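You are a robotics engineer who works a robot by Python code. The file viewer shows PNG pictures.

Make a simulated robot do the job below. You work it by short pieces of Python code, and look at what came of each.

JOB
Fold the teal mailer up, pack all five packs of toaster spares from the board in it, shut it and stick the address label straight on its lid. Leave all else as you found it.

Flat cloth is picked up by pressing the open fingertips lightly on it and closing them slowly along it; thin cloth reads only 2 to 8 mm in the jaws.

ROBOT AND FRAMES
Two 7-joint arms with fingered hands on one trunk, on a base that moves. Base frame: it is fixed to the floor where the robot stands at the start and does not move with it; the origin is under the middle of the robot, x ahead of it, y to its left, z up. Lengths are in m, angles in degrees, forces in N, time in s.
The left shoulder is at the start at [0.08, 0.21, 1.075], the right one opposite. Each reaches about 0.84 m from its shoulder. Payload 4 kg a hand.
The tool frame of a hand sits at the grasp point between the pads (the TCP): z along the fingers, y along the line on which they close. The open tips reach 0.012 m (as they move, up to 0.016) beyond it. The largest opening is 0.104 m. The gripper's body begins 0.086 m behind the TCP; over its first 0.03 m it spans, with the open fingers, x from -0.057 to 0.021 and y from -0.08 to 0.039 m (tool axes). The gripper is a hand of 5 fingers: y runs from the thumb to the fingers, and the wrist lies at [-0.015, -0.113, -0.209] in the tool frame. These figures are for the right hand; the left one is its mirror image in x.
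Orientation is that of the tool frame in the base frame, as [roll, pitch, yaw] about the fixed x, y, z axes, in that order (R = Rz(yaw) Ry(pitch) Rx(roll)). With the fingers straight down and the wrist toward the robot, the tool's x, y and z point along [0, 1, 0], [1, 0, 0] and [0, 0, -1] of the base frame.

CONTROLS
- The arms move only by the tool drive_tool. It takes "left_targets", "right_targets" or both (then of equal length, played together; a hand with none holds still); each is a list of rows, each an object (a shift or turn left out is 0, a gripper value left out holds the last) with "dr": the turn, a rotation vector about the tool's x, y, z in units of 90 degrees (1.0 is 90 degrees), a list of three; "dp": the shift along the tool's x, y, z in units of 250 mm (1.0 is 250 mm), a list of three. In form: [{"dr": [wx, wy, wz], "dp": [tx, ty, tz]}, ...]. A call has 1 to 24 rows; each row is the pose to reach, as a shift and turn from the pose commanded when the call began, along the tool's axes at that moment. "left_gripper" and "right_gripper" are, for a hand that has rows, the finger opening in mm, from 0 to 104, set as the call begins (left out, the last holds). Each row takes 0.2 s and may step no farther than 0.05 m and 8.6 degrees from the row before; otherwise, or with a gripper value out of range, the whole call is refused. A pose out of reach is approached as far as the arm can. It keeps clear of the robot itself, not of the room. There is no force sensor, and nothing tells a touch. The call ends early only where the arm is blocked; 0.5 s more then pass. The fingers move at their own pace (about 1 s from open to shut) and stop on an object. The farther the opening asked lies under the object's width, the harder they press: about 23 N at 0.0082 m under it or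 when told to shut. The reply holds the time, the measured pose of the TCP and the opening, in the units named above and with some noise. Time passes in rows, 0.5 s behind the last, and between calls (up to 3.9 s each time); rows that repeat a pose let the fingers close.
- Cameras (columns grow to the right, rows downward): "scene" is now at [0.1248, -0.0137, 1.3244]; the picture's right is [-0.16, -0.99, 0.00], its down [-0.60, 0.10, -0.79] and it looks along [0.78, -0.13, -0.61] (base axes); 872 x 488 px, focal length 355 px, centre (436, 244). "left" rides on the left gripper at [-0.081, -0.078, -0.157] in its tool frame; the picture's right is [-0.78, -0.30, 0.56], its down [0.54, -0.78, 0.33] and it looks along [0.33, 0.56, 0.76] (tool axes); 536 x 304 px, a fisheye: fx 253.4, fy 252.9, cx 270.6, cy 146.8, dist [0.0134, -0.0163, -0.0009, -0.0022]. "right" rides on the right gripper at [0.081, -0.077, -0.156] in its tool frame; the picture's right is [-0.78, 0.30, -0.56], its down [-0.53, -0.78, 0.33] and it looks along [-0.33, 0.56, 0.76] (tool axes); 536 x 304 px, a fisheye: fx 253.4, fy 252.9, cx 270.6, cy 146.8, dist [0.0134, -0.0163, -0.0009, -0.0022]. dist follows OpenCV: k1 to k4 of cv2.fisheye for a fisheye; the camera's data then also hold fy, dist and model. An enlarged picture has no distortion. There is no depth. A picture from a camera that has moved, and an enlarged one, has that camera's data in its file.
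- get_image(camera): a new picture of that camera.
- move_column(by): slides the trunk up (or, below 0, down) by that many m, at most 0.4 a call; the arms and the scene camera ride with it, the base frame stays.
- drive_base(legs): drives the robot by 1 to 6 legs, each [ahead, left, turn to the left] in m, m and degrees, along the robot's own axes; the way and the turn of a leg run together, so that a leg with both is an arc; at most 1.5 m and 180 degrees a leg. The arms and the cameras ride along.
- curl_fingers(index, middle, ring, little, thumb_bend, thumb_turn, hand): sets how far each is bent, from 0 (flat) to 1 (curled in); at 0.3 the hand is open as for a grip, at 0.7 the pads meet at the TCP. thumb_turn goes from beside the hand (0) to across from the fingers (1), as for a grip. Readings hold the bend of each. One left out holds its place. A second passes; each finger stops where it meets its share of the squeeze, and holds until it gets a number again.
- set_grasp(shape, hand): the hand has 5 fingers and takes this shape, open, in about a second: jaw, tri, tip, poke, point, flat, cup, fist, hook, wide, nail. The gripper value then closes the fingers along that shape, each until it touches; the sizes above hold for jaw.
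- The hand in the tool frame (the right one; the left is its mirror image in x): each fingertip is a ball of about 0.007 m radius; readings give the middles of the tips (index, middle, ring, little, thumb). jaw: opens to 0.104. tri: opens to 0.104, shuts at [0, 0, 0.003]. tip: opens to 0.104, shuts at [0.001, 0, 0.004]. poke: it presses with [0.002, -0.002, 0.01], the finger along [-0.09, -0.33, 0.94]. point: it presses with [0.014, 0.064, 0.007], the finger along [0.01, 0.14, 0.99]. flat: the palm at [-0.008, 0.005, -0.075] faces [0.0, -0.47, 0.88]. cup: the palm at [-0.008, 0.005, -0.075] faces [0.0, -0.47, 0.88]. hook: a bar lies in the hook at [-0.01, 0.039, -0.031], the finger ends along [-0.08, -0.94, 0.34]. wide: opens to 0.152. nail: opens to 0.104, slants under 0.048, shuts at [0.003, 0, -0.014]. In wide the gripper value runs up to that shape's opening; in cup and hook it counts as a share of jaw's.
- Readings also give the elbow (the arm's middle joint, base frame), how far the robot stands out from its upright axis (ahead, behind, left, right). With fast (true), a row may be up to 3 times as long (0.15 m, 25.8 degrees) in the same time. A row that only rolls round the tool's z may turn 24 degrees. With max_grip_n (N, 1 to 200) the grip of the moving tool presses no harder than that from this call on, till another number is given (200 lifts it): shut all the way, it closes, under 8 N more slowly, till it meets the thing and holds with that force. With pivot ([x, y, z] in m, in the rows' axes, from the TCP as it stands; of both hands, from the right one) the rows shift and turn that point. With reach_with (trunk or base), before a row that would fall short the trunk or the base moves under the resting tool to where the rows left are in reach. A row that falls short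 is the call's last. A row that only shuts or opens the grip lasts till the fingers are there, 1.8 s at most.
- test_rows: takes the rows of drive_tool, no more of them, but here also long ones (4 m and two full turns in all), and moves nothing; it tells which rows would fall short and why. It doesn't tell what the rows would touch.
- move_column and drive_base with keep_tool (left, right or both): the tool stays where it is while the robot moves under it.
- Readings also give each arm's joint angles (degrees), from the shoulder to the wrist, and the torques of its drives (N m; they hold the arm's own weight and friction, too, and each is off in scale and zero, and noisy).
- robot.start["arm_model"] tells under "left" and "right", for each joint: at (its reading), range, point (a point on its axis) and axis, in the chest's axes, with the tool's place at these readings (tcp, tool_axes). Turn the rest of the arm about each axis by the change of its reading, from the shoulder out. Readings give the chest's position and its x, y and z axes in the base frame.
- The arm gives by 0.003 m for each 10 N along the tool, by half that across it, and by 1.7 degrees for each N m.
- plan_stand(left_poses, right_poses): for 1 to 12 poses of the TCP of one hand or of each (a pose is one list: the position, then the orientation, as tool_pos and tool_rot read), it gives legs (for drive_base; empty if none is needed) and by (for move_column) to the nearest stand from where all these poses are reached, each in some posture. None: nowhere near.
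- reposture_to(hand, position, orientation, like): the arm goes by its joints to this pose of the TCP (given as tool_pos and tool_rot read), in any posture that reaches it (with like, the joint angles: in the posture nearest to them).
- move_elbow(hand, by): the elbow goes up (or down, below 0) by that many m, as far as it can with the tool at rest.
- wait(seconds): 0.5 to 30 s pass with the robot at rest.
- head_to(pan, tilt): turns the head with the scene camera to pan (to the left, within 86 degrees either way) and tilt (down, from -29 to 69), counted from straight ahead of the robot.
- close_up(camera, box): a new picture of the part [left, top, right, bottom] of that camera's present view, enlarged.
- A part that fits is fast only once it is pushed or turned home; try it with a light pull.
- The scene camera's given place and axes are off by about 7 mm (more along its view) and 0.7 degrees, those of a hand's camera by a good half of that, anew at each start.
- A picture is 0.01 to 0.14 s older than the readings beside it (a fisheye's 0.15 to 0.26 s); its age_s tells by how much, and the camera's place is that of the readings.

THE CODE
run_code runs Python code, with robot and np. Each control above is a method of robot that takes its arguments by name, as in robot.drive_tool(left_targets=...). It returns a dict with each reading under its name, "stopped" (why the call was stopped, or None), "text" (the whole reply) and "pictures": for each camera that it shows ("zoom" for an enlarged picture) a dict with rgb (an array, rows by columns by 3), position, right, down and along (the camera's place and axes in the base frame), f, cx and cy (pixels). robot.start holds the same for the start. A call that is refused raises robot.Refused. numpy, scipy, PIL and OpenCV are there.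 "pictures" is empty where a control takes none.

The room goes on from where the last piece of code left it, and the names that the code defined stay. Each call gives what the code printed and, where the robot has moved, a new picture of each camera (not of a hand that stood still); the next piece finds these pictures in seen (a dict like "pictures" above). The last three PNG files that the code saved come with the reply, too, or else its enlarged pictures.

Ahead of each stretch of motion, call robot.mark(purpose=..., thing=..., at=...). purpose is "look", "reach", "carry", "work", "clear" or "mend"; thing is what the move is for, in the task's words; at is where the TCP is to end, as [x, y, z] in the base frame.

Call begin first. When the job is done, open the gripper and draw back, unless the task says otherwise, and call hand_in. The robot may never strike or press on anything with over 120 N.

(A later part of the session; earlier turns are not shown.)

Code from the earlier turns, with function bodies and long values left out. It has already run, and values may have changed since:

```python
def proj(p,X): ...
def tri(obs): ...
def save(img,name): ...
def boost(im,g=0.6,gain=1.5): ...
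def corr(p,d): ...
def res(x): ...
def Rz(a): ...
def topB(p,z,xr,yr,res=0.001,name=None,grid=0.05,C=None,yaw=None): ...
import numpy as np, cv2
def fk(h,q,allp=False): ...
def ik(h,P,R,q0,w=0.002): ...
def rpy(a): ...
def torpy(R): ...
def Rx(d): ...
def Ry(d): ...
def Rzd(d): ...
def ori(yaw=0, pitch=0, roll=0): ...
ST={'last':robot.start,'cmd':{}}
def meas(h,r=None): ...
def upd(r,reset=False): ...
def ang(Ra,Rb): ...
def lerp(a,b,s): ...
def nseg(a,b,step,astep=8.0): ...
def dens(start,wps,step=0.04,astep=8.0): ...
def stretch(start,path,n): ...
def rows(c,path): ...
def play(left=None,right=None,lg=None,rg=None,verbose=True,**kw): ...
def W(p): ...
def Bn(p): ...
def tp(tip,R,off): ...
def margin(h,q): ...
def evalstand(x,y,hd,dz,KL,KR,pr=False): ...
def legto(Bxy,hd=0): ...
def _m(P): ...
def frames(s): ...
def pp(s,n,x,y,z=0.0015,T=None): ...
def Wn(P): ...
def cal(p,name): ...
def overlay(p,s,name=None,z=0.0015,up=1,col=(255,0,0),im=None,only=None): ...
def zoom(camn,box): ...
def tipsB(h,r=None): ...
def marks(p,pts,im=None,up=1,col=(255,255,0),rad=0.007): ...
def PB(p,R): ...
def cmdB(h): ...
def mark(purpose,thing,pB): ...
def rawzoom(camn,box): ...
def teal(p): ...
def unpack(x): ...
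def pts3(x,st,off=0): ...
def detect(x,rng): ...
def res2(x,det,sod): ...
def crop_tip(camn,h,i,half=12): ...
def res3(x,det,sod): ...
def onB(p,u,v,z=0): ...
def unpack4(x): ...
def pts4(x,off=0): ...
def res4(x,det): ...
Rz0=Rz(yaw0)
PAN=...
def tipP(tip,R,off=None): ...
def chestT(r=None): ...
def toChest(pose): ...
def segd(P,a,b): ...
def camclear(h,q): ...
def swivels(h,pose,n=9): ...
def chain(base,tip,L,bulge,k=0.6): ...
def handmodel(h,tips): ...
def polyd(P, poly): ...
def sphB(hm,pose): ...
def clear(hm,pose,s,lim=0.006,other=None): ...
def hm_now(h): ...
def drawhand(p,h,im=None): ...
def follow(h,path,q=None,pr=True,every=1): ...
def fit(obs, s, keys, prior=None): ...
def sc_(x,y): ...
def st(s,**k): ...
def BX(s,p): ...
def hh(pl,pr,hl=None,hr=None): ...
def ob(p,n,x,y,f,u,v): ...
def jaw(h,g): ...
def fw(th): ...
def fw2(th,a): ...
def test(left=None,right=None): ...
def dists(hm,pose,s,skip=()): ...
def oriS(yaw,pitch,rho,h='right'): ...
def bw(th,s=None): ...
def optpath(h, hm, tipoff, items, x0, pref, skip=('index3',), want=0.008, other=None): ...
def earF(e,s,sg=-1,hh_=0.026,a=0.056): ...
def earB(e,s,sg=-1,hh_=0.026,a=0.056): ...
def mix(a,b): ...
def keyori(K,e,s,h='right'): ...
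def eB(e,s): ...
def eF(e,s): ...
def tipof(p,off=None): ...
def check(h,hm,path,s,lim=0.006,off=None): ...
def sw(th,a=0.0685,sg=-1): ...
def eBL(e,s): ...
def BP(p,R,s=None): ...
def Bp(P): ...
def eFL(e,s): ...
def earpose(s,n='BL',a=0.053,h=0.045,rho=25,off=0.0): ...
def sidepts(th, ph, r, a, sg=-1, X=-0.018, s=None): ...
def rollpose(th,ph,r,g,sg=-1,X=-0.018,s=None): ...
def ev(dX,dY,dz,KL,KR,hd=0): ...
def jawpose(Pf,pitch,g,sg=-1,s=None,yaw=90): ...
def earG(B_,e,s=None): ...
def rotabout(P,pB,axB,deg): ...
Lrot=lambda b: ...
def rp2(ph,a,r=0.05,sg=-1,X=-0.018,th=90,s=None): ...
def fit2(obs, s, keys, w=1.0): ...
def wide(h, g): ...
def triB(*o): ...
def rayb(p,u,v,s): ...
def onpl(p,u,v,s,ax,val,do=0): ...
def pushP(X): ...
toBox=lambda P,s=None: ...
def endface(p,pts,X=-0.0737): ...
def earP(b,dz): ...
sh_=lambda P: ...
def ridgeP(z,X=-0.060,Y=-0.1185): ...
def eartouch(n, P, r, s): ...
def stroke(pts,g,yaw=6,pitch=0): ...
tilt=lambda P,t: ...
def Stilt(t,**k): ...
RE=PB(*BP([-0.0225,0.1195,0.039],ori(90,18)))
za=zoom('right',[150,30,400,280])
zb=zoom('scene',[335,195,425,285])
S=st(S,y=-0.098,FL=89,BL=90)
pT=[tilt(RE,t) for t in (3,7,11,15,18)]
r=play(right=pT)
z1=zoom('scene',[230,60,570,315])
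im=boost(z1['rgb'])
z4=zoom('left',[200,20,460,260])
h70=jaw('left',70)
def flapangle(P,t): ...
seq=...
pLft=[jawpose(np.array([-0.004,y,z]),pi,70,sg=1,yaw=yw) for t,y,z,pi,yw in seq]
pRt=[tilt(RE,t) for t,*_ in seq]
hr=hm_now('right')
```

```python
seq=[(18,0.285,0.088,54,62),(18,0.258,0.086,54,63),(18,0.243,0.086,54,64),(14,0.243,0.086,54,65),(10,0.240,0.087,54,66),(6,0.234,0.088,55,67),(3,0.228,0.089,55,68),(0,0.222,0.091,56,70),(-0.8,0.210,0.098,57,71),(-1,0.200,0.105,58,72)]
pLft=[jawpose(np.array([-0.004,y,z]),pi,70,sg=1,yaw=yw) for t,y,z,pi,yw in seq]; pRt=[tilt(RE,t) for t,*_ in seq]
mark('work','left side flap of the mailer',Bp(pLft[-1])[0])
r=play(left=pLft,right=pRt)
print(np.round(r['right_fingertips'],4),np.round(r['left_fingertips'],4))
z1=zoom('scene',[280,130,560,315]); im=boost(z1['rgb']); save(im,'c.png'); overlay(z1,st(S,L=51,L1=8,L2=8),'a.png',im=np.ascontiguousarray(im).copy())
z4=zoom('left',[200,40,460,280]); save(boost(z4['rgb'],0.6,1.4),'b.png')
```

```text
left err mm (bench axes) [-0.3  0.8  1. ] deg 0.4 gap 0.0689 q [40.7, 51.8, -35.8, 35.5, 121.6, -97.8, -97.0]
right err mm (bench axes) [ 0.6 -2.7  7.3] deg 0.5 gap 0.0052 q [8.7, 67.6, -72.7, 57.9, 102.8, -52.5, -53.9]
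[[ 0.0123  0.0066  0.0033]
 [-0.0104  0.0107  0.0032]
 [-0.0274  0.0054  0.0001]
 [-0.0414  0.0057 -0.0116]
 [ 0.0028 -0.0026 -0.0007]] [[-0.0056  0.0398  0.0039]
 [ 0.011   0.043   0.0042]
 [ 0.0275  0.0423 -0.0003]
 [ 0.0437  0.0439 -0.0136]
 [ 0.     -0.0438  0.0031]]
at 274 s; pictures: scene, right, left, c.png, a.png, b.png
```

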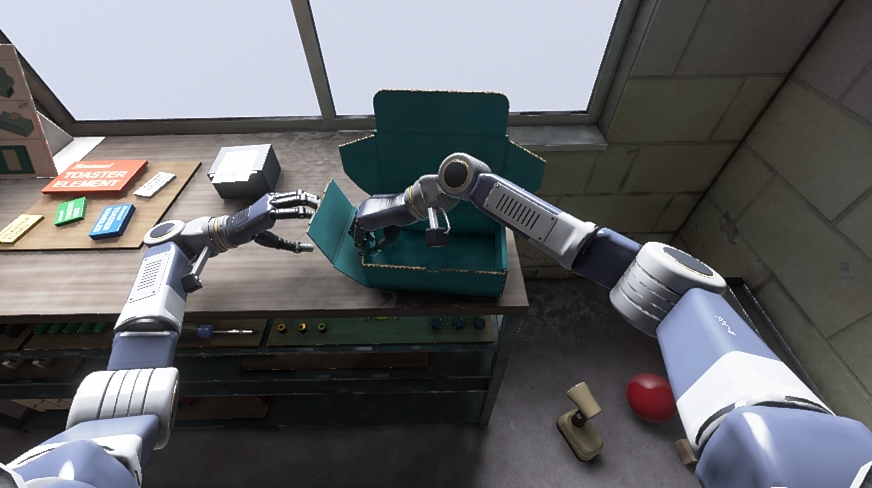

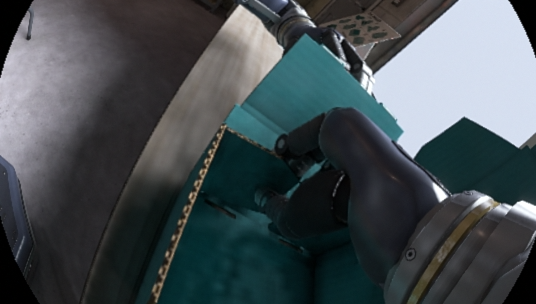

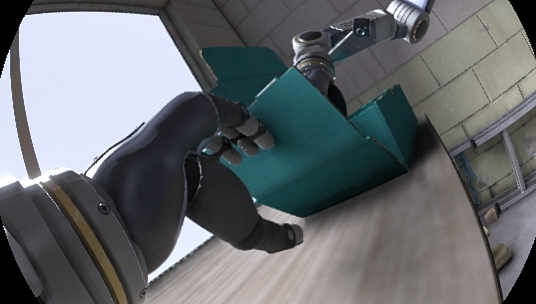

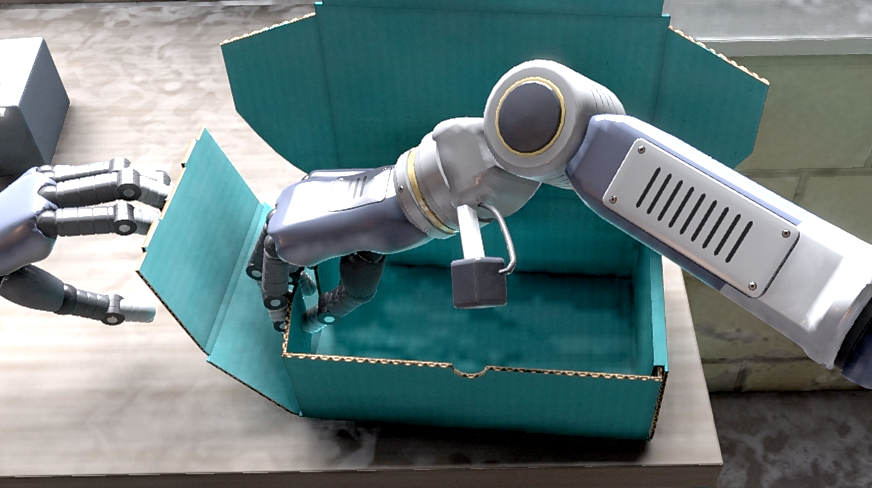

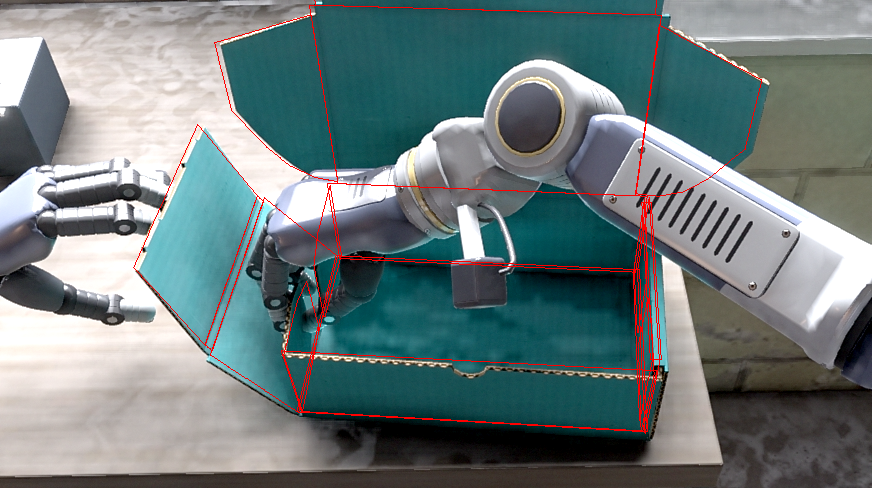

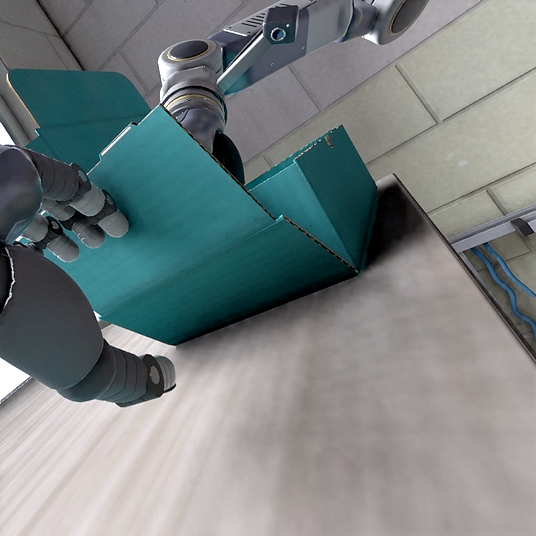

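```python
obs=[ob(z1,'F',-0.1555,0.1215,0,285,354),ob(z1,'F',-0.1555,-0.1215,0,660,378),ob(z1,'L2',-0.0712,0.2865,1,139,272),ob(z1,'L2',0.0712,0.2865,1,204,129),ob(z1,'R',-0.0785,-0.1245,0,651,437),ob(z1,'L',-0.0785,0.1245,0,299,415),ob(z1,'L',-0.0785,0.204,0,209,361),ob(z1,'WL',0.277,0.183,1,221,46),
ob(z4,'L',-0.0785,0.1245,-1,360,273),ob(z4,'L',0.0785,0.1245,-1,175,345),ob(z4,'L',-0.0785,0.204,-1,281,217),ob(z4,'L2',-0.0712,0.2865,-1,159,105),ob(z4,'F',-0.1555,-0.1215,0,341,124)]
S=fit2(obs,st(S,L=50,L1=10,L2=10),['x','y','yaw','F','B','L','L2'],w=2)
LB=jawpose(np.array([-0.004,0.226,0.084]),54,70,sg=1,yaw=70); piv=BX(S,[0,-0.1246,0.0]); print(flapangle(LB,0)[:2])
c=ST['cmd']['right']; q1=(c[0]+Rz0@np.array([0,0.0,0.03]),c[1]); q2=(c[0]+Rz0@np.array([0,-0.012,0.07]),c[1]); q3=PB(*BP([-0.022,0.0,0.095],ori(90,6))); RP=PB(*BP([-0.02,-0.03,0.0085],ori(90,0))); q4=(RP[0]+np.array([0,0,0.035]),RP[1])
pRt=dens(c,[q1,q2,q3,q4,(*RP,0.018)],step=0.045); check('right',jaw('right',24),pRt,st(S,L=37,L1=7,L2=7,FL=84,BL=86),0.004,off=False)
mark('reach','base of the mailer',Bp(RP)[0])
r=play(left=dens(ST['cmd']['left'],[LB],step=0.018))
r=play(right=pRt,rg=24)
z1=zoom('scene',[280,130,560,315]); im=boost(z1['rgb']); save(im,'a.png')
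z4=zoom('left',[200,40,460,280]); save(boost(z4['rgb'],0.6,1.4),'b.png')
za=zoom('right',[150,0,400,250]); save(boost(za['rgb'],0.5,1.8),'c.png')
```

```text
{'x': -0.0297, 'y': -0.1013, 'yaw': -5.9186, 'F': 85.8401, 'B': 88.7096, 'L': 46.8099, 'L2': 13.5239} res mm [-0.4  0.4  1.3  0.4 -0.6 -0.8 -0.1 -0.8  0.4  1.6  0.9  0.2 -1.1 -0.5 -0.5 -0.3 -0.9 -0.1 -1.1 -0.3  0.9  0.   0.7 -0.3  0.4  2.2] off [ 0.5 -0.4  0.1 -4.1]
(np.float64(40.0), ('L2', 'middle2', np.float64(0.15)))
right 8 [-0.053 -0.129  0.008] base:middle3:-6 bench:middle3:-3
left err mm (bench axes) [ 1.2 -1.4 -0.8] deg 0.2 gap 0.069 q [41.7, 53.8, -36.5, 31.1, 118.6, -99.4, -100.0]
right err mm (bench axes) [-0.7  0.9  6. ] deg 0.5 gap 0.0246 q [27.0, 70.6, -80.9, 70.3, 95.6, -64.9, -49.0]
at 278 s; pictures: scene, right, left, a.png, b.png, c.png
```

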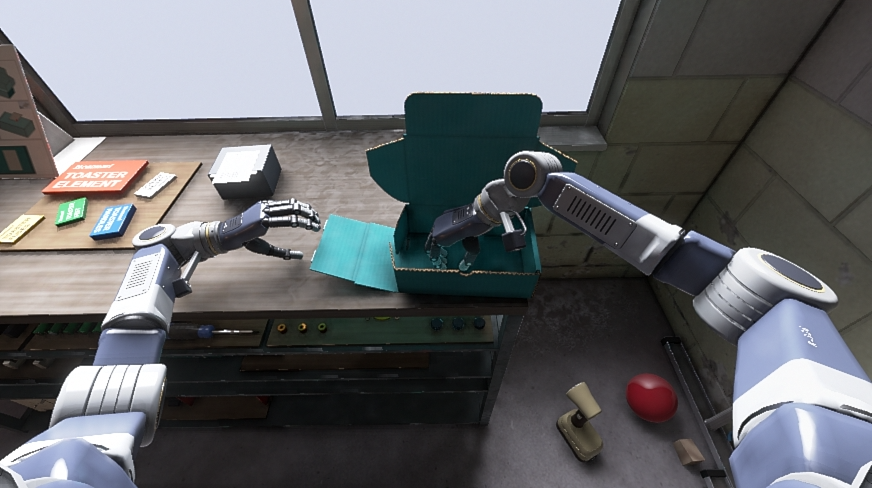

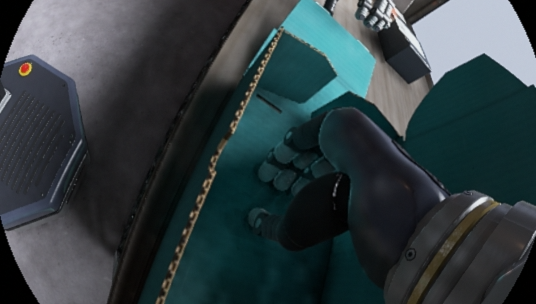

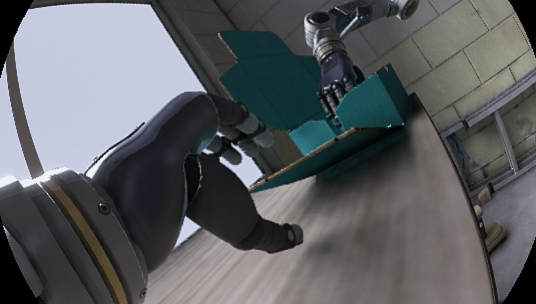

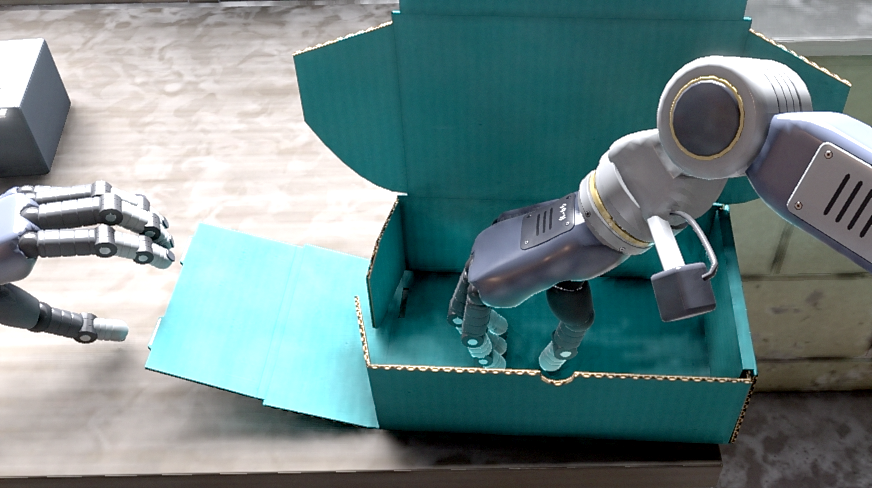

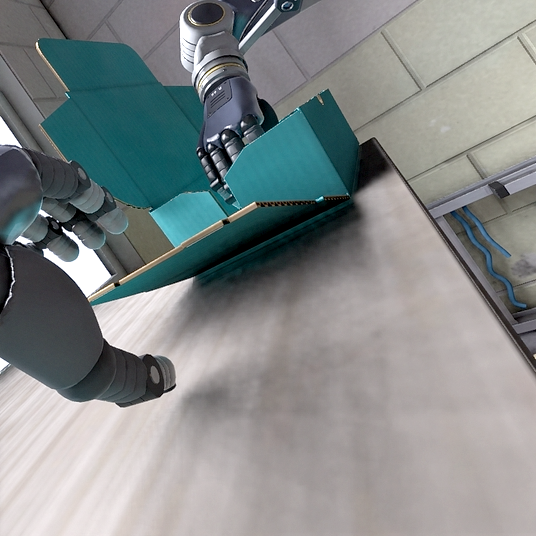

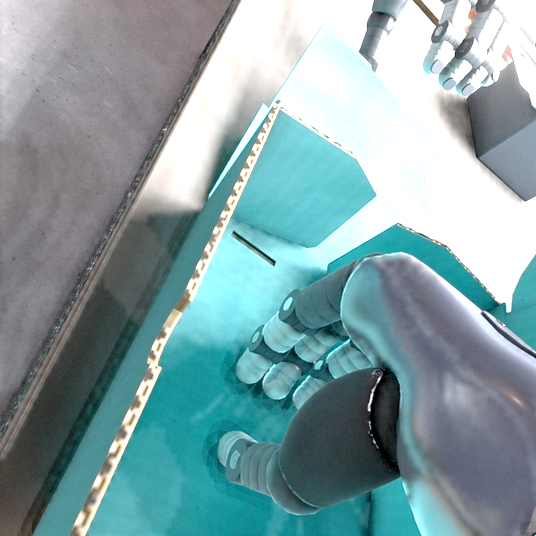

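```python
zb=zoom('scene',[365,195,455,295]); save(boost(zb['rgb']),'a.png')
obs=[ob(z1,'F',-0.1555,0.1215,0,368,366),ob(z1,'F',-0.1555,-0.1215,0,750,381),ob(z1,'L2',-0.0712,0.2865,1,145,368),ob(z1,'L2',0.0712,0.2865,1,200,225),ob(z1,'R',-0.0785,-0.1245,0,733,442),ob(z1,'L',-0.0785,0.1245,0,378,427),ob(z1,'L',-0.0785,0.204,0,263,404),ob(z1,'WL',0.277,0.183,1,293,56),ob(z1,'WR',0.277,-0.183,1,851,85),ob(z1,'FL',-0.1375,0.1945,0,358,297),ob(z1,'BL',0.1375,0.1945,0,368,280),ob(z1,'BL',0.0838,0.1945,0,374,327),ob(z1,'B',0.158,0.1215,1,398,197),
ob(z4,'L',-0.0785,0.1245,-1,351,197),ob(z4,'L2',-0.0712,0.2865,0,258,203),ob(z4,'F',-0.1555,-0.1215,0,326,90),
ob(za,'FL',-0.1375,0.1945,1,375,196),ob(za,'FL',-0.0838,0.1945,1,317,246),ob(za,'BL',0.1375,0.1945,1,398,226),ob(za,'base',-0.041,0.118,1,254,248),ob(za,'F',-0.1555,0.1215,0,278,104),ob(za,'B',0.158,0.1215,1,506,304)]
S=fit2(obs,st(S,y=-0.16,L=20,L1=2,L2=2,FL=78,BL=78),['x','y','yaw','F','B','L','L2','FL','BL','WR'],w=2)
for n,sx in (('FL',-1),('BL',1)):
  for s_ in (S,st(S,F=83.3,B=83.3)):
    c=toBox(pp(s_,n,sx*(0.0776+0.0019),0.1202+0.069,-0.0015)); print(n,c.round(4),'contact angle',np.degrees(np.arctan2(c[2]-0.0015,c[1]-0.1231)-np.arcsin(0.0015/np.hypot(c[2]-0.0015,c[1]-0.1231))))
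print([np.round(toBox(t),4) for t in tipsB('right')],[np.round(toBox(t),4) for t in tipsB('left')]); print([BX(S,[x,y,0]).round(3) for x in (-0.078,0.078) for y in (-0.125,0.125)])
```

```text
{'x': -0.0362, 'y': -0.1534, 'yaw': -3.7758, 'F': 86.1729, 'B': 88.2536, 'L': 17.7526, 'L2': -1.7743, 'FL': 74.4319, 'BL': 77.9198, 'WR': 16.7378} res mm [ 0.6  1.   0.9 -0.2  1.1  0.1 -0.3 -0.9 -0.4 -0.3 -0.8  0.9  1.3  0.3 -0.9 -0.1  0.2  0.  -0.9  0.7 -0.6 -1.   0.1  1.  -0.6 -1.6 -0.6 -0.2 -0.4  0.9  0.9
 -0.1  0.3  0.3 -2.1  1.  -0.5  0.6  1.   0.2  0.4 -0.5  0.5 -1.1] off [ 0.5 -0.1  0.6 -1.7  1.5 -1.4]
FL [-0.0118  0.1401  0.0078] contact angle 15.496806001092953
FL [-0.0122  0.1401  0.0111] contact angle 24.931086097524165
BL [0.0105 0.1361 0.0054] contact angle 10.447549059611413
BL [0.0111 0.1361 0.0112] contact angle 31.469954105976537
[array([-0.0242,  0.0412,  0.0106]), array([-0.0069,  0.0429,  0.0117]), array([0.0082, 0.0417, 0.0149]), array([0.0244, 0.0445, 0.027 ]), array([-0.0197,  0.0037,  0.0108])] [array([0.0009, 0.2759, 0.085 ]), array([0.0182, 0.2819, 0.0849]), array([0.0321, 0.2895, 0.0877]), array([0.0445, 0.3038, 0.0968]), array([-0.0085,  0.3266,  0.0159])]
[array([-0.122, -0.273,  0.   ]), array([-0.106, -0.023,  0.   ]), array([ 0.033, -0.283,  0.   ]), array([ 0.05 , -0.034,  0.   ])]
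at 278 s; pictures: a.png
```

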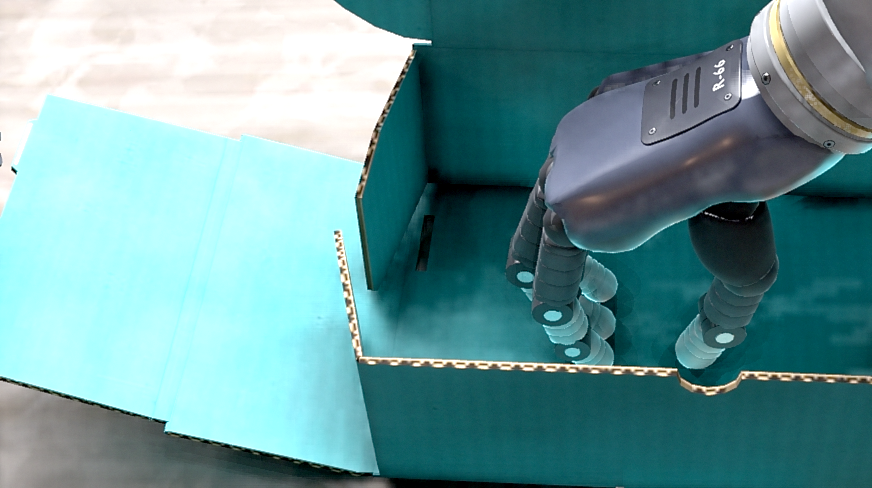

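```python
S=st(S,L1=0,L2=0)
RE=PB(*BP([-0.0225,0.1205,0.040],ori(90,18)))
c=ST['cmd']['right']; q1=(c[0]+Rz0@np.array([0,0.0,0.05]),c[1]); q2=PB(*BP([-0.022,0.06,0.105],ori(90,12))); q3=PB(*BP([-0.022,0.122,0.092],ori(90,18)))
pRt=dens(c,[(c[0]+np.array([0,0,0.012]),c[1]),q1,q2,q3,(*RE,0.027)],step=0.045); check('right',jaw('right',74),pRt[1:],S,0.006,off=False)
def flapP(th,ph,pitch,yaw=90,dn=0,r=0.056,X=-0.008):
    return PB(*BP(pp(dict(x=0,y=0,yaw=0,L=th,L1=ph/2,L2=ph/2),'L2',X,0.20866+r,dn),ori(-yaw,pitch)))
G=50; h5=jaw('left',G)
def thumbP(y,z,pitch,yaw,X=-0.008):
    R=ori(-yaw,pitch); return PB(*BP(np.array([X,y,z])-R@np.array([0,-(0.008+G/2000),0.003]),R))
pL1=[thumbP(0.315,0.024,50,72),thumbP(0.285,0.024,48,76),thumbP(0.263,0.027,46,80)]
pL2=[thumbP(0.258,0.045,43,84),thumbP(0.250,0.062,39,87),thumbP(0.241,0.078,35,90),flapP(44,14,32)]
for P,(th,ph) in zip(pL1+pL2,[(17.8,0)]*3+[(21,3),(26,7),(32,10),(36,11)]):
    print(np.round(toBox(Bn(P[0])),3),clear(h5,P,st(S,L=th,L1=ph/2,L2=ph/2,FL=90,BL=90),0.012,other=(jaw('right',3),RE)))
pk=[flapP(52,17,24),flapP(61,20,16),flapP(70,24,8),flapP(79,28,0),flapP(88,32,-8)]
RP=PB(*BP([-0.02,-0.035,0.0085],ori(90,0)))
for P,(th,ph) in zip(pk,[(52,17),(61,20),(70,24),(79,28),(88,32)]): print(np.round(toBox(Bn(P[0])),3),clear(jaw('left',3),P,st(S,L=th,L1=ph/2,L2=ph/2,FL=90,BL=90),0.012,other=(jaw('right',24),RP)))
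_=follow('left',pL1+pL2+pk,every=2); test(left=pL1+pL2+pk)
```

```text
[-0.002  0.297  0.051] 
[-0.003  0.266  0.051] 
[-0.004  0.243  0.053] L2:thumb3:8
[-0.006  0.236  0.07 ] L2:thumb3:1
[-0.007  0.226  0.085] L2:thumb3:-2
[-0.008  0.216  0.099] L2:thumb3:-2
[-0.008  0.214  0.109] L2:thumb3:0
[-0.008  0.195  0.122] L2:thumb3:-1
[-0.008  0.172  0.132] L2:thumb3:-1
[-0.008  0.147  0.138] L2:thumb3:-1
[-0.008  0.121  0.139] L2:thumb3:-2
[-0.008  0.096  0.135] L2:little3:-3
0 [ 44.  54. -43.  36. 120. -95. -98.] e0 cam0.058 elbow [-0.35  0.28  0.12]
2 [ 40.  55. -49.  40. 121. -94. -96.] e0 cam0.059 elbow [-0.33  0.27  0.13]
4 [ 38.  63. -55.  42. 123. -95. -91.] e0 cam0.056 elbow [-0.31  0.28  0.16]
6 [ 38.  68. -60.  47. 123. -94. -86.] e0 cam0.058 elbow [-0.3   0.29  0.19]
8 [ 35.  76. -66.  58. 116. -86. -72.] e0 cam0.075 elbow [-0.28  0.29  0.23]
10 [ 26.  85. -74.  62. 110. -83. -59.] e0 cam0.088 elbow [-0.25  0.26  0.28]
11 [ 20.  89. -78.  60. 106. -83. -53.] e0 cam0.092 elbow [-0.23  0.23  0.3 ]
every row is in reach
left fingertips at the last pose, as now bent (base frame): [[0.705, -0.108, 0.885], [0.721, -0.101, 0.885], [0.737, -0.094, 0.889], [0.752, -0.091, 0.901], [0.676, -0.029, 0.898]]
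at 278 s; pictures: scene
```

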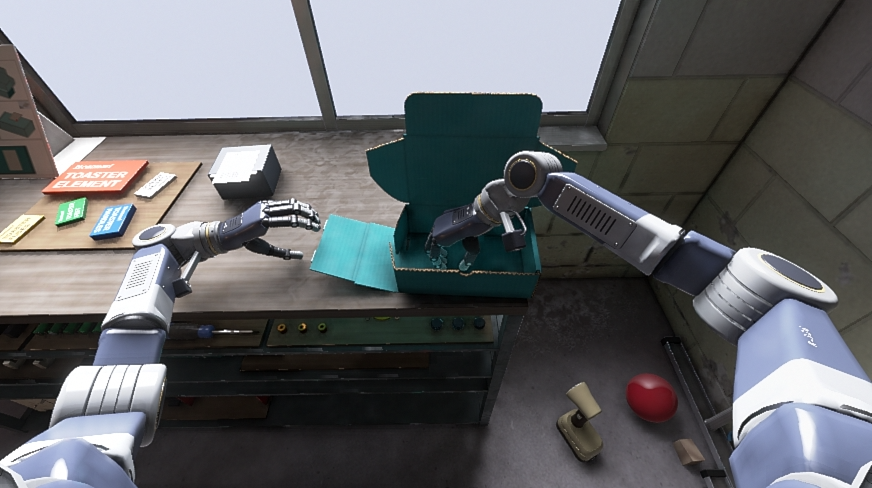

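```python
def show(P,h=None):
    p,R=Bp(P); q=toBox(p) if True else p
    return np.round(q,4), 'z',np.round(R[:,2],2),'y',np.round(R[:,1],2)
for nm in ['pRt','pL1','pL2','pk']:
    print(nm,len(globals()[nm]))
    for P in globals()[nm]: print('  ',*show(P))
print('RE',*show(RE)); print('RP',*show(RP))
print('cmd L',*show(ST['cmd']['left'])); print('cmd R',*show(ST['cmd']['right'])); print(G)
for k,v in seen.items(): print(k, v['rgb'].shape)
Image=__import__('PIL.Image').Image
p=zoom('scene',[250,120,700,400]); im=overlay(p,S,'ov.png')
```

```text
pRt 8
   [-0.0181  0.0231  0.0205] z [ 0.  0. -1.] y [0.1  0.99 0.  ]
   [-0.0181  0.0231  0.0585] z [ 0.  0. -1.] y [0.1  0.99 0.  ]
   [-0.02    0.0415  0.0817] z [ 0.01  0.1  -0.99] y [0.08 0.99 0.1 ]
   [-0.022  0.06   0.105] z [ 0.01  0.21 -0.98] y [0.06 0.98 0.21]
   [-0.022   0.091   0.0985] z [ 0.02  0.26 -0.97] y [0.06 0.96 0.26]
   [-0.022  0.122  0.092] z [ 0.02  0.31 -0.95] y [0.06 0.95 0.31]
   [-0.0223  0.1212  0.066 ] z [ 0.02  0.31 -0.95] y [0.06 0.95 0.31]
   [-0.0225  0.1205  0.04  ] z [ 0.02  0.31 -0.95] y [0.06 0.95 0.31]
pL1 3
   [-0.0022  0.297   0.0512] z [ 0.19 -0.74 -0.64] y [ 0.16 -0.62  0.77]
   [-0.0032  0.2657  0.0505] z [ 0.13 -0.73 -0.67] y [ 0.12 -0.66  0.74]
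   [-0.0044  0.2425  0.0528] z [ 0.08 -0.72 -0.69] y [ 0.08 -0.69  0.72]
pL2 4
   [-0.0057  0.236   0.0697] z [ 0.03 -0.68 -0.73] y [ 0.03 -0.73  0.68]
   [-0.0068  0.2263  0.0851] z [-0.01 -0.63 -0.78] y [-0.01 -0.78  0.63]
   [-0.008   0.2157  0.0994] z [-0.04 -0.57 -0.82] y [-0.05 -0.82  0.57]
   [-0.008   0.2137  0.109 ] z [-0.03 -0.53 -0.85] y [-0.06 -0.85  0.53]
pk 5
   [-0.008   0.195   0.1218] z [-0.03 -0.41 -0.91] y [-0.06 -0.91  0.41]
   [-0.008   0.1722  0.1321] z [-0.02 -0.28 -0.96] y [-0.06 -0.96  0.28]
   [-0.008   0.1471  0.1381] z [-0.01 -0.14 -0.99] y [-0.07 -0.99  0.14]
   [-0.008   0.1214  0.1391] z [ 0.  0. -1.] y [-0.07 -1.    0.  ]
   [-0.008   0.0962  0.1353] z [ 0.01  0.14 -0.99] y [-0.07 -0.99 -0.14]
RE [-0.0225  0.1205  0.04  ] z [ 0.02  0.31 -0.95] y [0.06 0.95 0.31]
RP [-0.02   -0.035   0.0085] z [ 0.  0. -1.] y [0.07 1.   0.  ]
cmd L [-0.0011  0.3049  0.0524] z [ 0.2  -0.78 -0.59] y [ 0.14 -0.57  0.81]
cmd R [-0.0181  0.0231  0.0085] z [ 0.  0. -1.] y [0.1  0.99 0.  ]
50
scene (488, 872, 3)
right (304, 536, 3)
left (304, 536, 3)
at 278 s; pictures: ov.png
```

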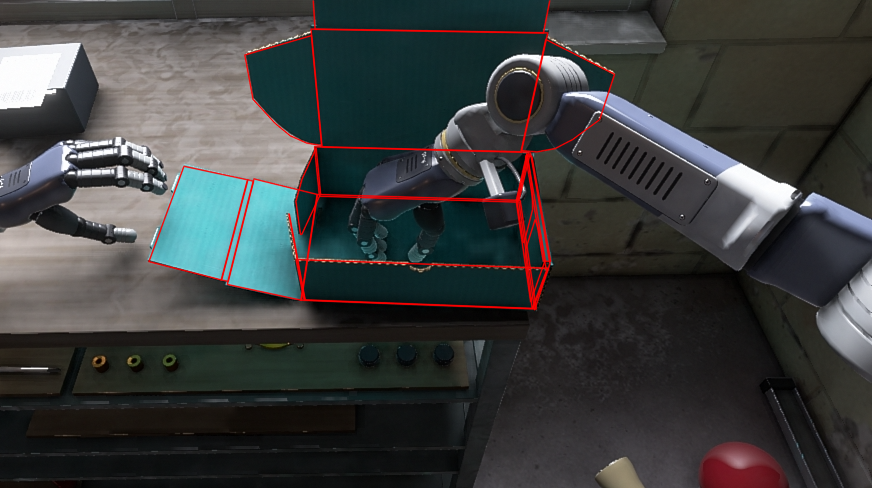

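```python
mark('reach','left ears of the mailer',Bn(RE[0]))
r=play(right=pRt,rg=74,tol=0.009)
p=zoom('scene',[330,170,560,330]); save(drawhand(p,'right',overlay(p,S,only=['FL','BL','L'])),'a.png')
print([np.round(toBox(t),4) for t in tipsB('right')])
```

```text
right err mm (bench axes) [ 1.3 -0.4  1.7] deg 0.3 gap 0.0742 q [19.3, 65.0, -73.4, 66.3, 103.4, -56.7, -56.6]
[array([-0.0275,  0.1631,  0.0511]), array([-0.0105,  0.1634,  0.0519]), array([0.0074, 0.1622, 0.0557]), array([0.0205, 0.1563, 0.0661]), array([-0.0214,  0.0777,  0.0249])]
at 280 s; pictures: scene, right, a.png
```

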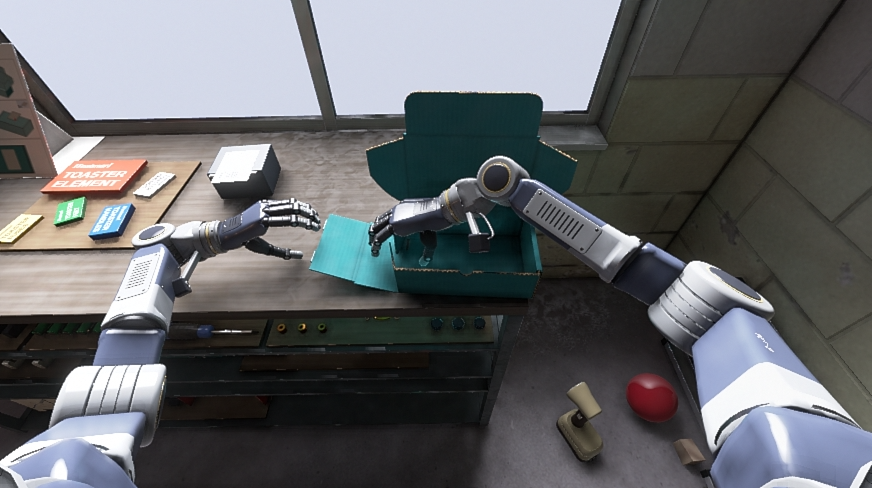

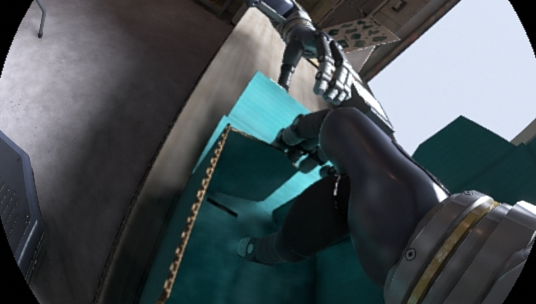

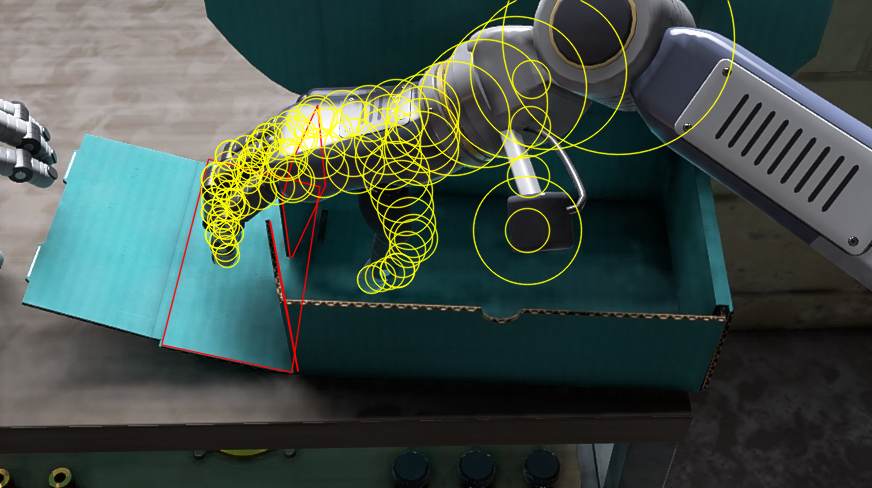

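```python
mark('reach','left side flap of the mailer',Bn(pL1[-1][0]))
r=play(left=pL1[:2],right=[RE]*2,lg=50,rg=30,tol=0.009)
r=play(right=[RE],rg=0,tol=0.009)
p=zoom('scene',[290,170,520,330]); save(overlay(p,S,only=['FL','BL','L','L2','F']),'a.png')
print([np.round(toBox(t),4) for t in tipsB('right')]); print([np.round(toBox(t),4) for t in tipsB('left')])
```

```text
left err mm (bench axes) [ 1.4  0.1 -0.7] deg 0.4 gap 0.0499 q [41.3, 52.5, -41.7, 40.4, 116.4, -94.8, -94.9]
right err mm (bench axes) [0.8 0.5 2.9] deg 0.3 gap 0.0334 q [19.3, 65.1, -73.4, 66.3, 103.4, -56.7, -56.5]
right err mm (bench axes) [0.8 0.1 2.6] deg 0.3 gap 0.0001 q [19.3, 65.1, -73.4, 66.3, 103.4, -56.7, -56.5]
[array([-0.0231,  0.128 ,  0.0411]), array([-0.0105,  0.128 ,  0.0413]), array([0.0062, 0.1218, 0.0425]), array([0.0207, 0.1216, 0.055 ]), array([-0.0207,  0.1148,  0.0384])]
[array([-0.002 ,  0.2403,  0.0702]), array([0.0154, 0.2437, 0.0716]), array([0.0308, 0.2496, 0.0737]), array([0.0439, 0.2629, 0.0839]), array([-0.0061,  0.2849,  0.0239])]
at 283 s; pictures: scene, right, left, a.png
```

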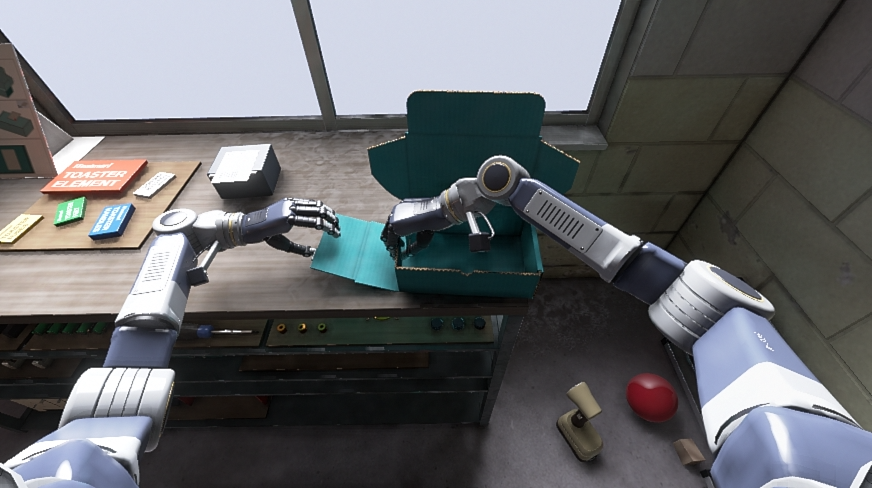

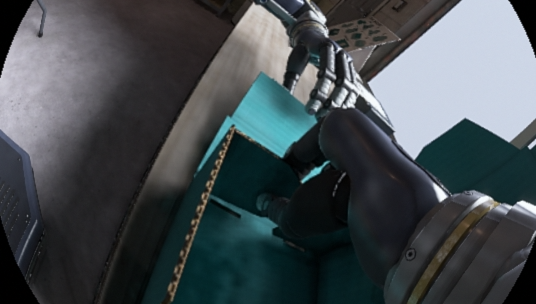

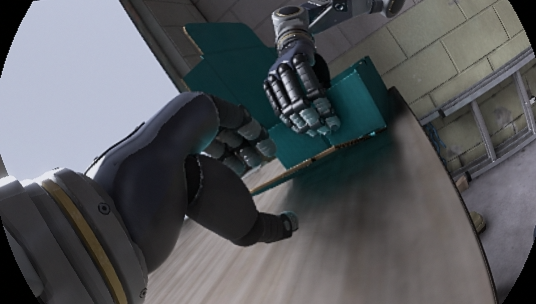

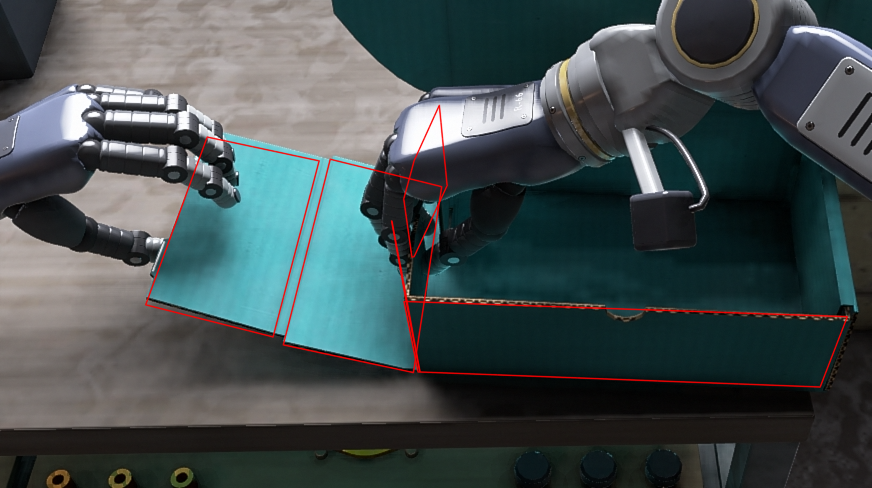

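```python
mark('work','left side flap of the mailer',Bn(pL2[-1][0]))
RE2=(RE[0]-np.array([0,0,0.004]),RE[1])
r=play(left=pL1[2:]+pL2,right=[RE2]*5,tol=0.009)
p=zoom('scene',[290,150,560,330]); save(overlay(p,dict(S,L=44,FL=90,BL=95),only=['FL','BL','L','L2','F']),'a.png')
print([np.round(toBox(t),4) for t in tipsB('right')]); print([np.round(toBox(t),4) for t in tipsB('left')])
```

```text
left err mm (bench axes) [ 2.5  0.7 -2.1] deg 0.3 gap 0.0503 q [35.0, 63.8, -47.4, 47.9, 111.8, -97.6, -83.3]
right err mm (bench axes) [0.5 0.  4.8] deg 0.3 gap 0.0003 q [19.5, 64.6, -73.5, 66.3, 103.3, -56.5, -56.8]
[array([-0.0283,  0.1269,  0.039 ]), array([-0.0116,  0.1281,  0.0396]), array([0.0059, 0.1217, 0.0407]), array([0.0206, 0.1195, 0.0528]), array([-0.0216,  0.1152,  0.0376])]
[array([-0.0121,  0.1856,  0.1197]), array([0.0056, 0.1843, 0.1208]), array([0.022 , 0.1857, 0.1234]), array([0.0378, 0.1922, 0.1359]), array([-0.0054,  0.2408,  0.0874])]
at 285 s; pictures: scene, left, a.png
```

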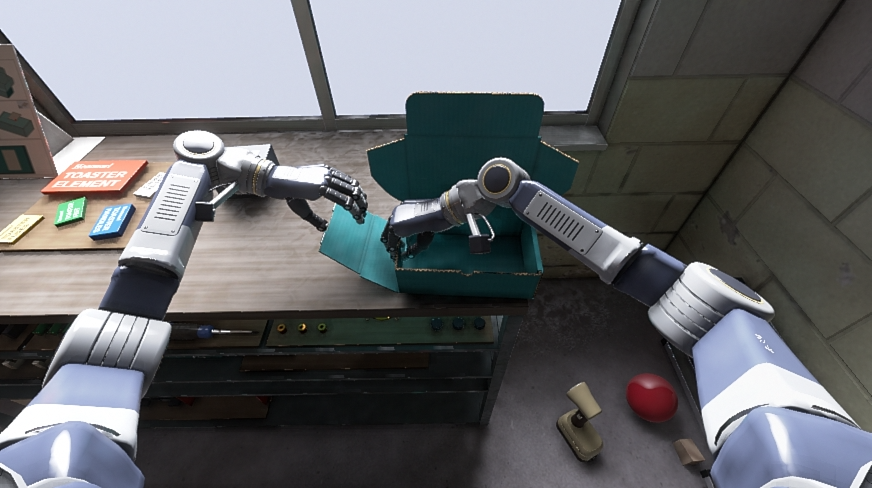

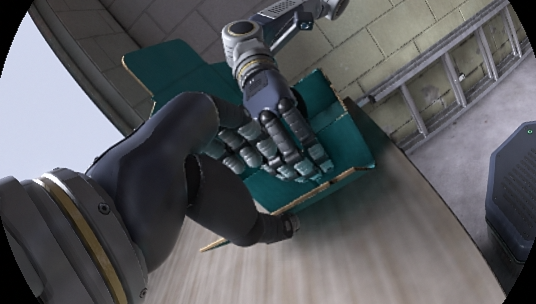

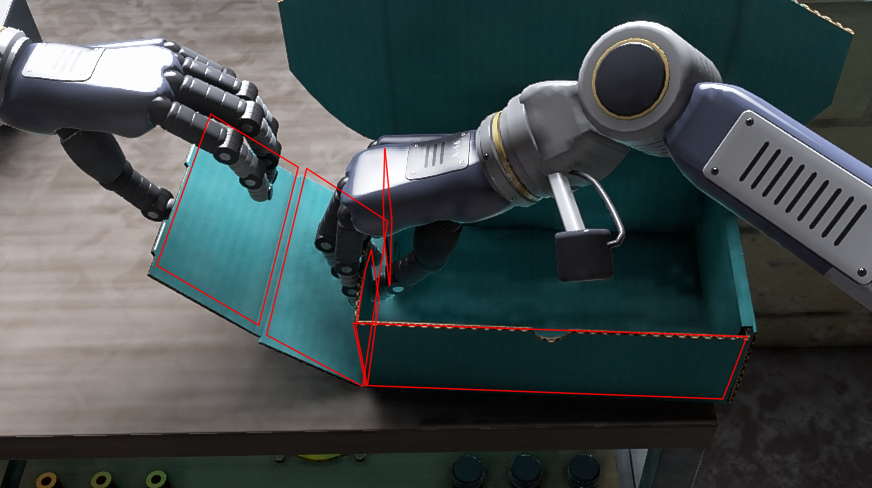

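```python
r=play(left=[pL2[-1]],lg=0,tol=0.009)
p=zoom('scene',[290,150,560,330]); save(overlay(p,dict(S,L=44,L1=6,L2=6,FL=90,BL=95),only=['FL','BL','L','L2','F']),'a.png')
print([np.round(toBox(t),4) for t in tipsB('right')]); print([np.round(toBox(t),4) for t in tipsB('left')])
Rr=Bp(RE)[1]; Rr_b=Rzd(-S['yaw'])@Rr
w1=PB(*BP(np.array([-0.0225,0.112,0.095]),Rr_b))
w2=PB(*BP(np.array([-0.02,0.06,0.10]),ori(90,8)))
w3=PB(*BP(np.array([-0.02,-0.035,0.04]),ori(90,0)))
pRo=dens(ST['cmd']['right'],[(*w1,0.02),w2,w3,(*RP,0.016)])
s_=dict(S,L=46,L1=5,L2=5,FL=84,BL=84)
check('right',jaw('right',24),pRo,s_,0.004,off=False); test(right=pRo)
```

```text
left err mm (bench axes) [ 1.5  0.3 -1.2] deg 0.4 gap 0.0002 q [35.0, 63.9, -47.3, 47.6, 112.0, -97.8, -83.5]
[array([-0.0277,  0.125 ,  0.0383]), array([-0.0114,  0.1261,  0.0379]), array([0.0059, 0.1205, 0.0397]), array([0.0205, 0.1184, 0.0518]), array([-0.0219,  0.1143,  0.0364])]
[array([-0.0121,  0.2157,  0.1049]), array([0.0021, 0.2138, 0.1045]), array([0.0211, 0.2149, 0.107 ]), array([0.0367, 0.2191, 0.1193]), array([-0.008 ,  0.2254,  0.0985])]
right 0 [-0.051 -0.034  0.056] FL:middle3:0 BL:little3:-0
right 1 [-0.051 -0.037  0.075] FL:index3:1
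right 9 [-0.058 -0.187  0.008] base:middle3:-6 bench:middle3:-3
every row is in reach
right fingertips at the last pose, as now bent (base frame): [[0.731, -0.191, 0.765], [0.744, -0.182, 0.765], [0.762, -0.181, 0.769], [0.775, -0.172, 0.781], [0.74, -0.199, 0.767]]
at 288 s; pictures: scene, left, a.png
```

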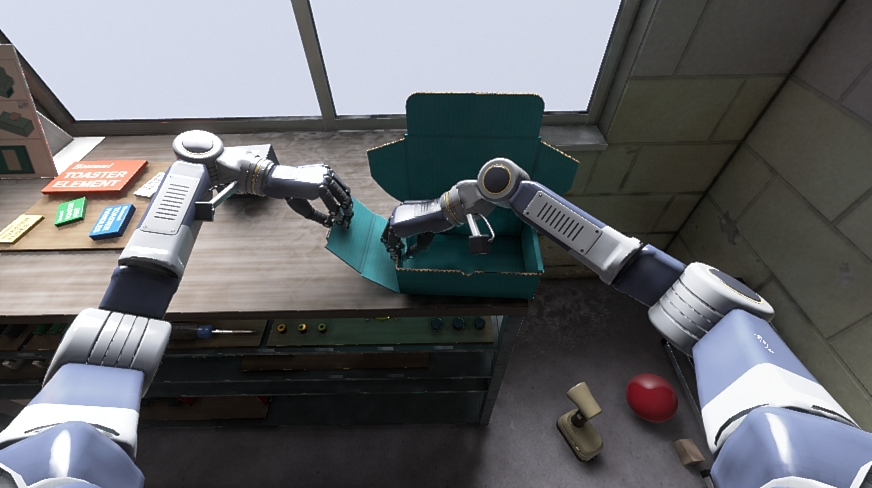

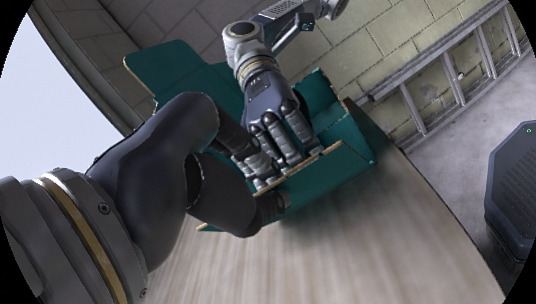

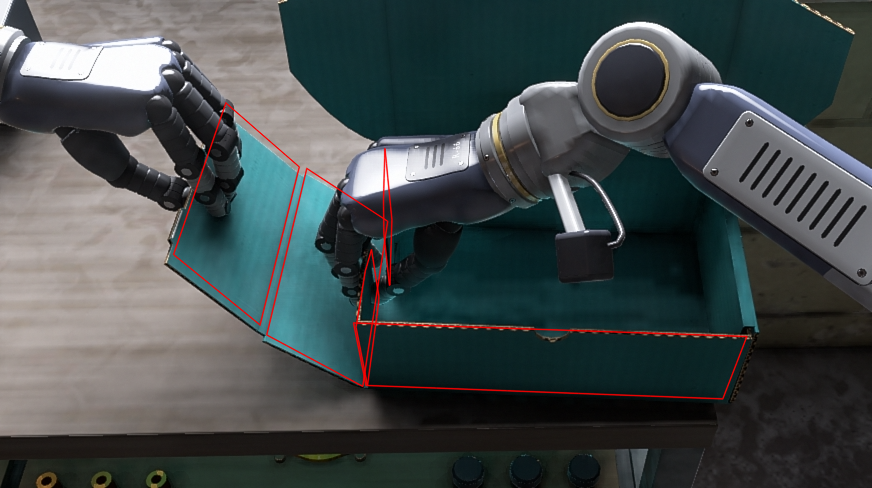

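```python
mark('reach','base of the mailer, to hold it',Bn(RP[0]))
r=play(right=[ST['cmd']['right']]+pRo,rg=24,tol=0.009)
p=zoom('scene',[290,150,560,330]); save(overlay(p,dict(S,L=41,L1=6,L2=6,FL=85,BL=85),only=['FL','BL','L','L2','F']),'a.png')
print([np.round(toBox(t),4) for t in tipsB('right')]); print([np.round(toBox(t),4) for t in tipsB('left')])
```

```text
right err mm (bench axes) [-2.9 -0.6  7.3] deg 0.5 gap 0.0252 q [35.5, 69.9, -81.0, 72.7, 98.2, -69.2, -56.4]
[array([-0.0284, -0.0171,  0.0119]), array([-0.0117, -0.0173,  0.0122]), array([ 0.0049, -0.0165,  0.016 ]), array([ 0.0208, -0.0137,  0.0276]), array([-0.0229, -0.0559,  0.0118])]
[array([-0.0132,  0.2141,  0.1035]), array([0.0038, 0.2128, 0.1036]), array([0.0203, 0.2139, 0.1066]), array([0.0358, 0.2181, 0.1189]), array([-0.0088,  0.2243,  0.0981])]
at 291 s; pictures: scene, right, a.png
```

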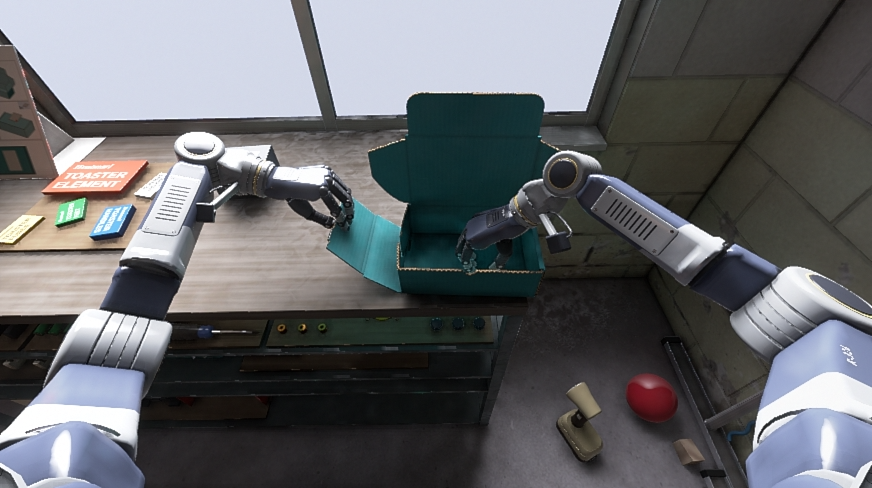

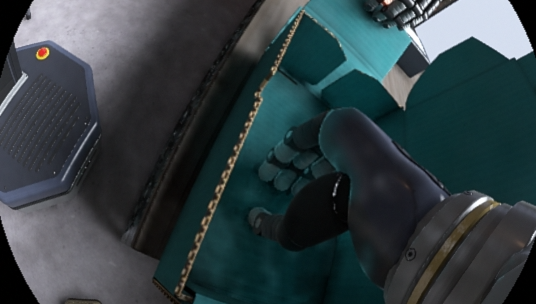

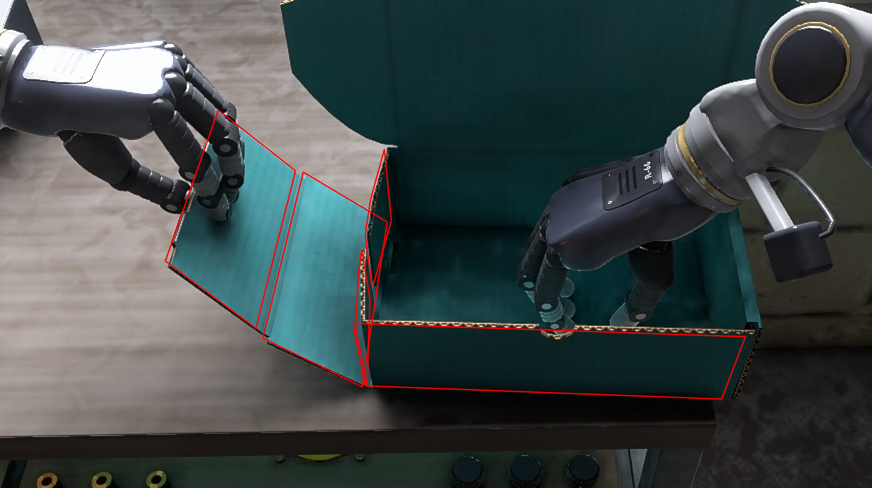

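```python
pA=zoom('scene',[315,190,445,305]); save(boost(pA['rgb']) if False else pA['rgb'],'a.png')
pB_=zoom('scene',[470,220,570,310]); save(pB_['rgb'],'b.png')
pC=zoom('right',[270,0,430,130]); save(pC['rgb'],'c.png')
print(pA['rgb'].shape,pB_['rgb'].shape,pC['rgb'].shape)
```

```text
(488, 872, 3) (488, 872, 3) (536, 536, 3)
at 291 s; pictures: a.png, b.png, c.png
```

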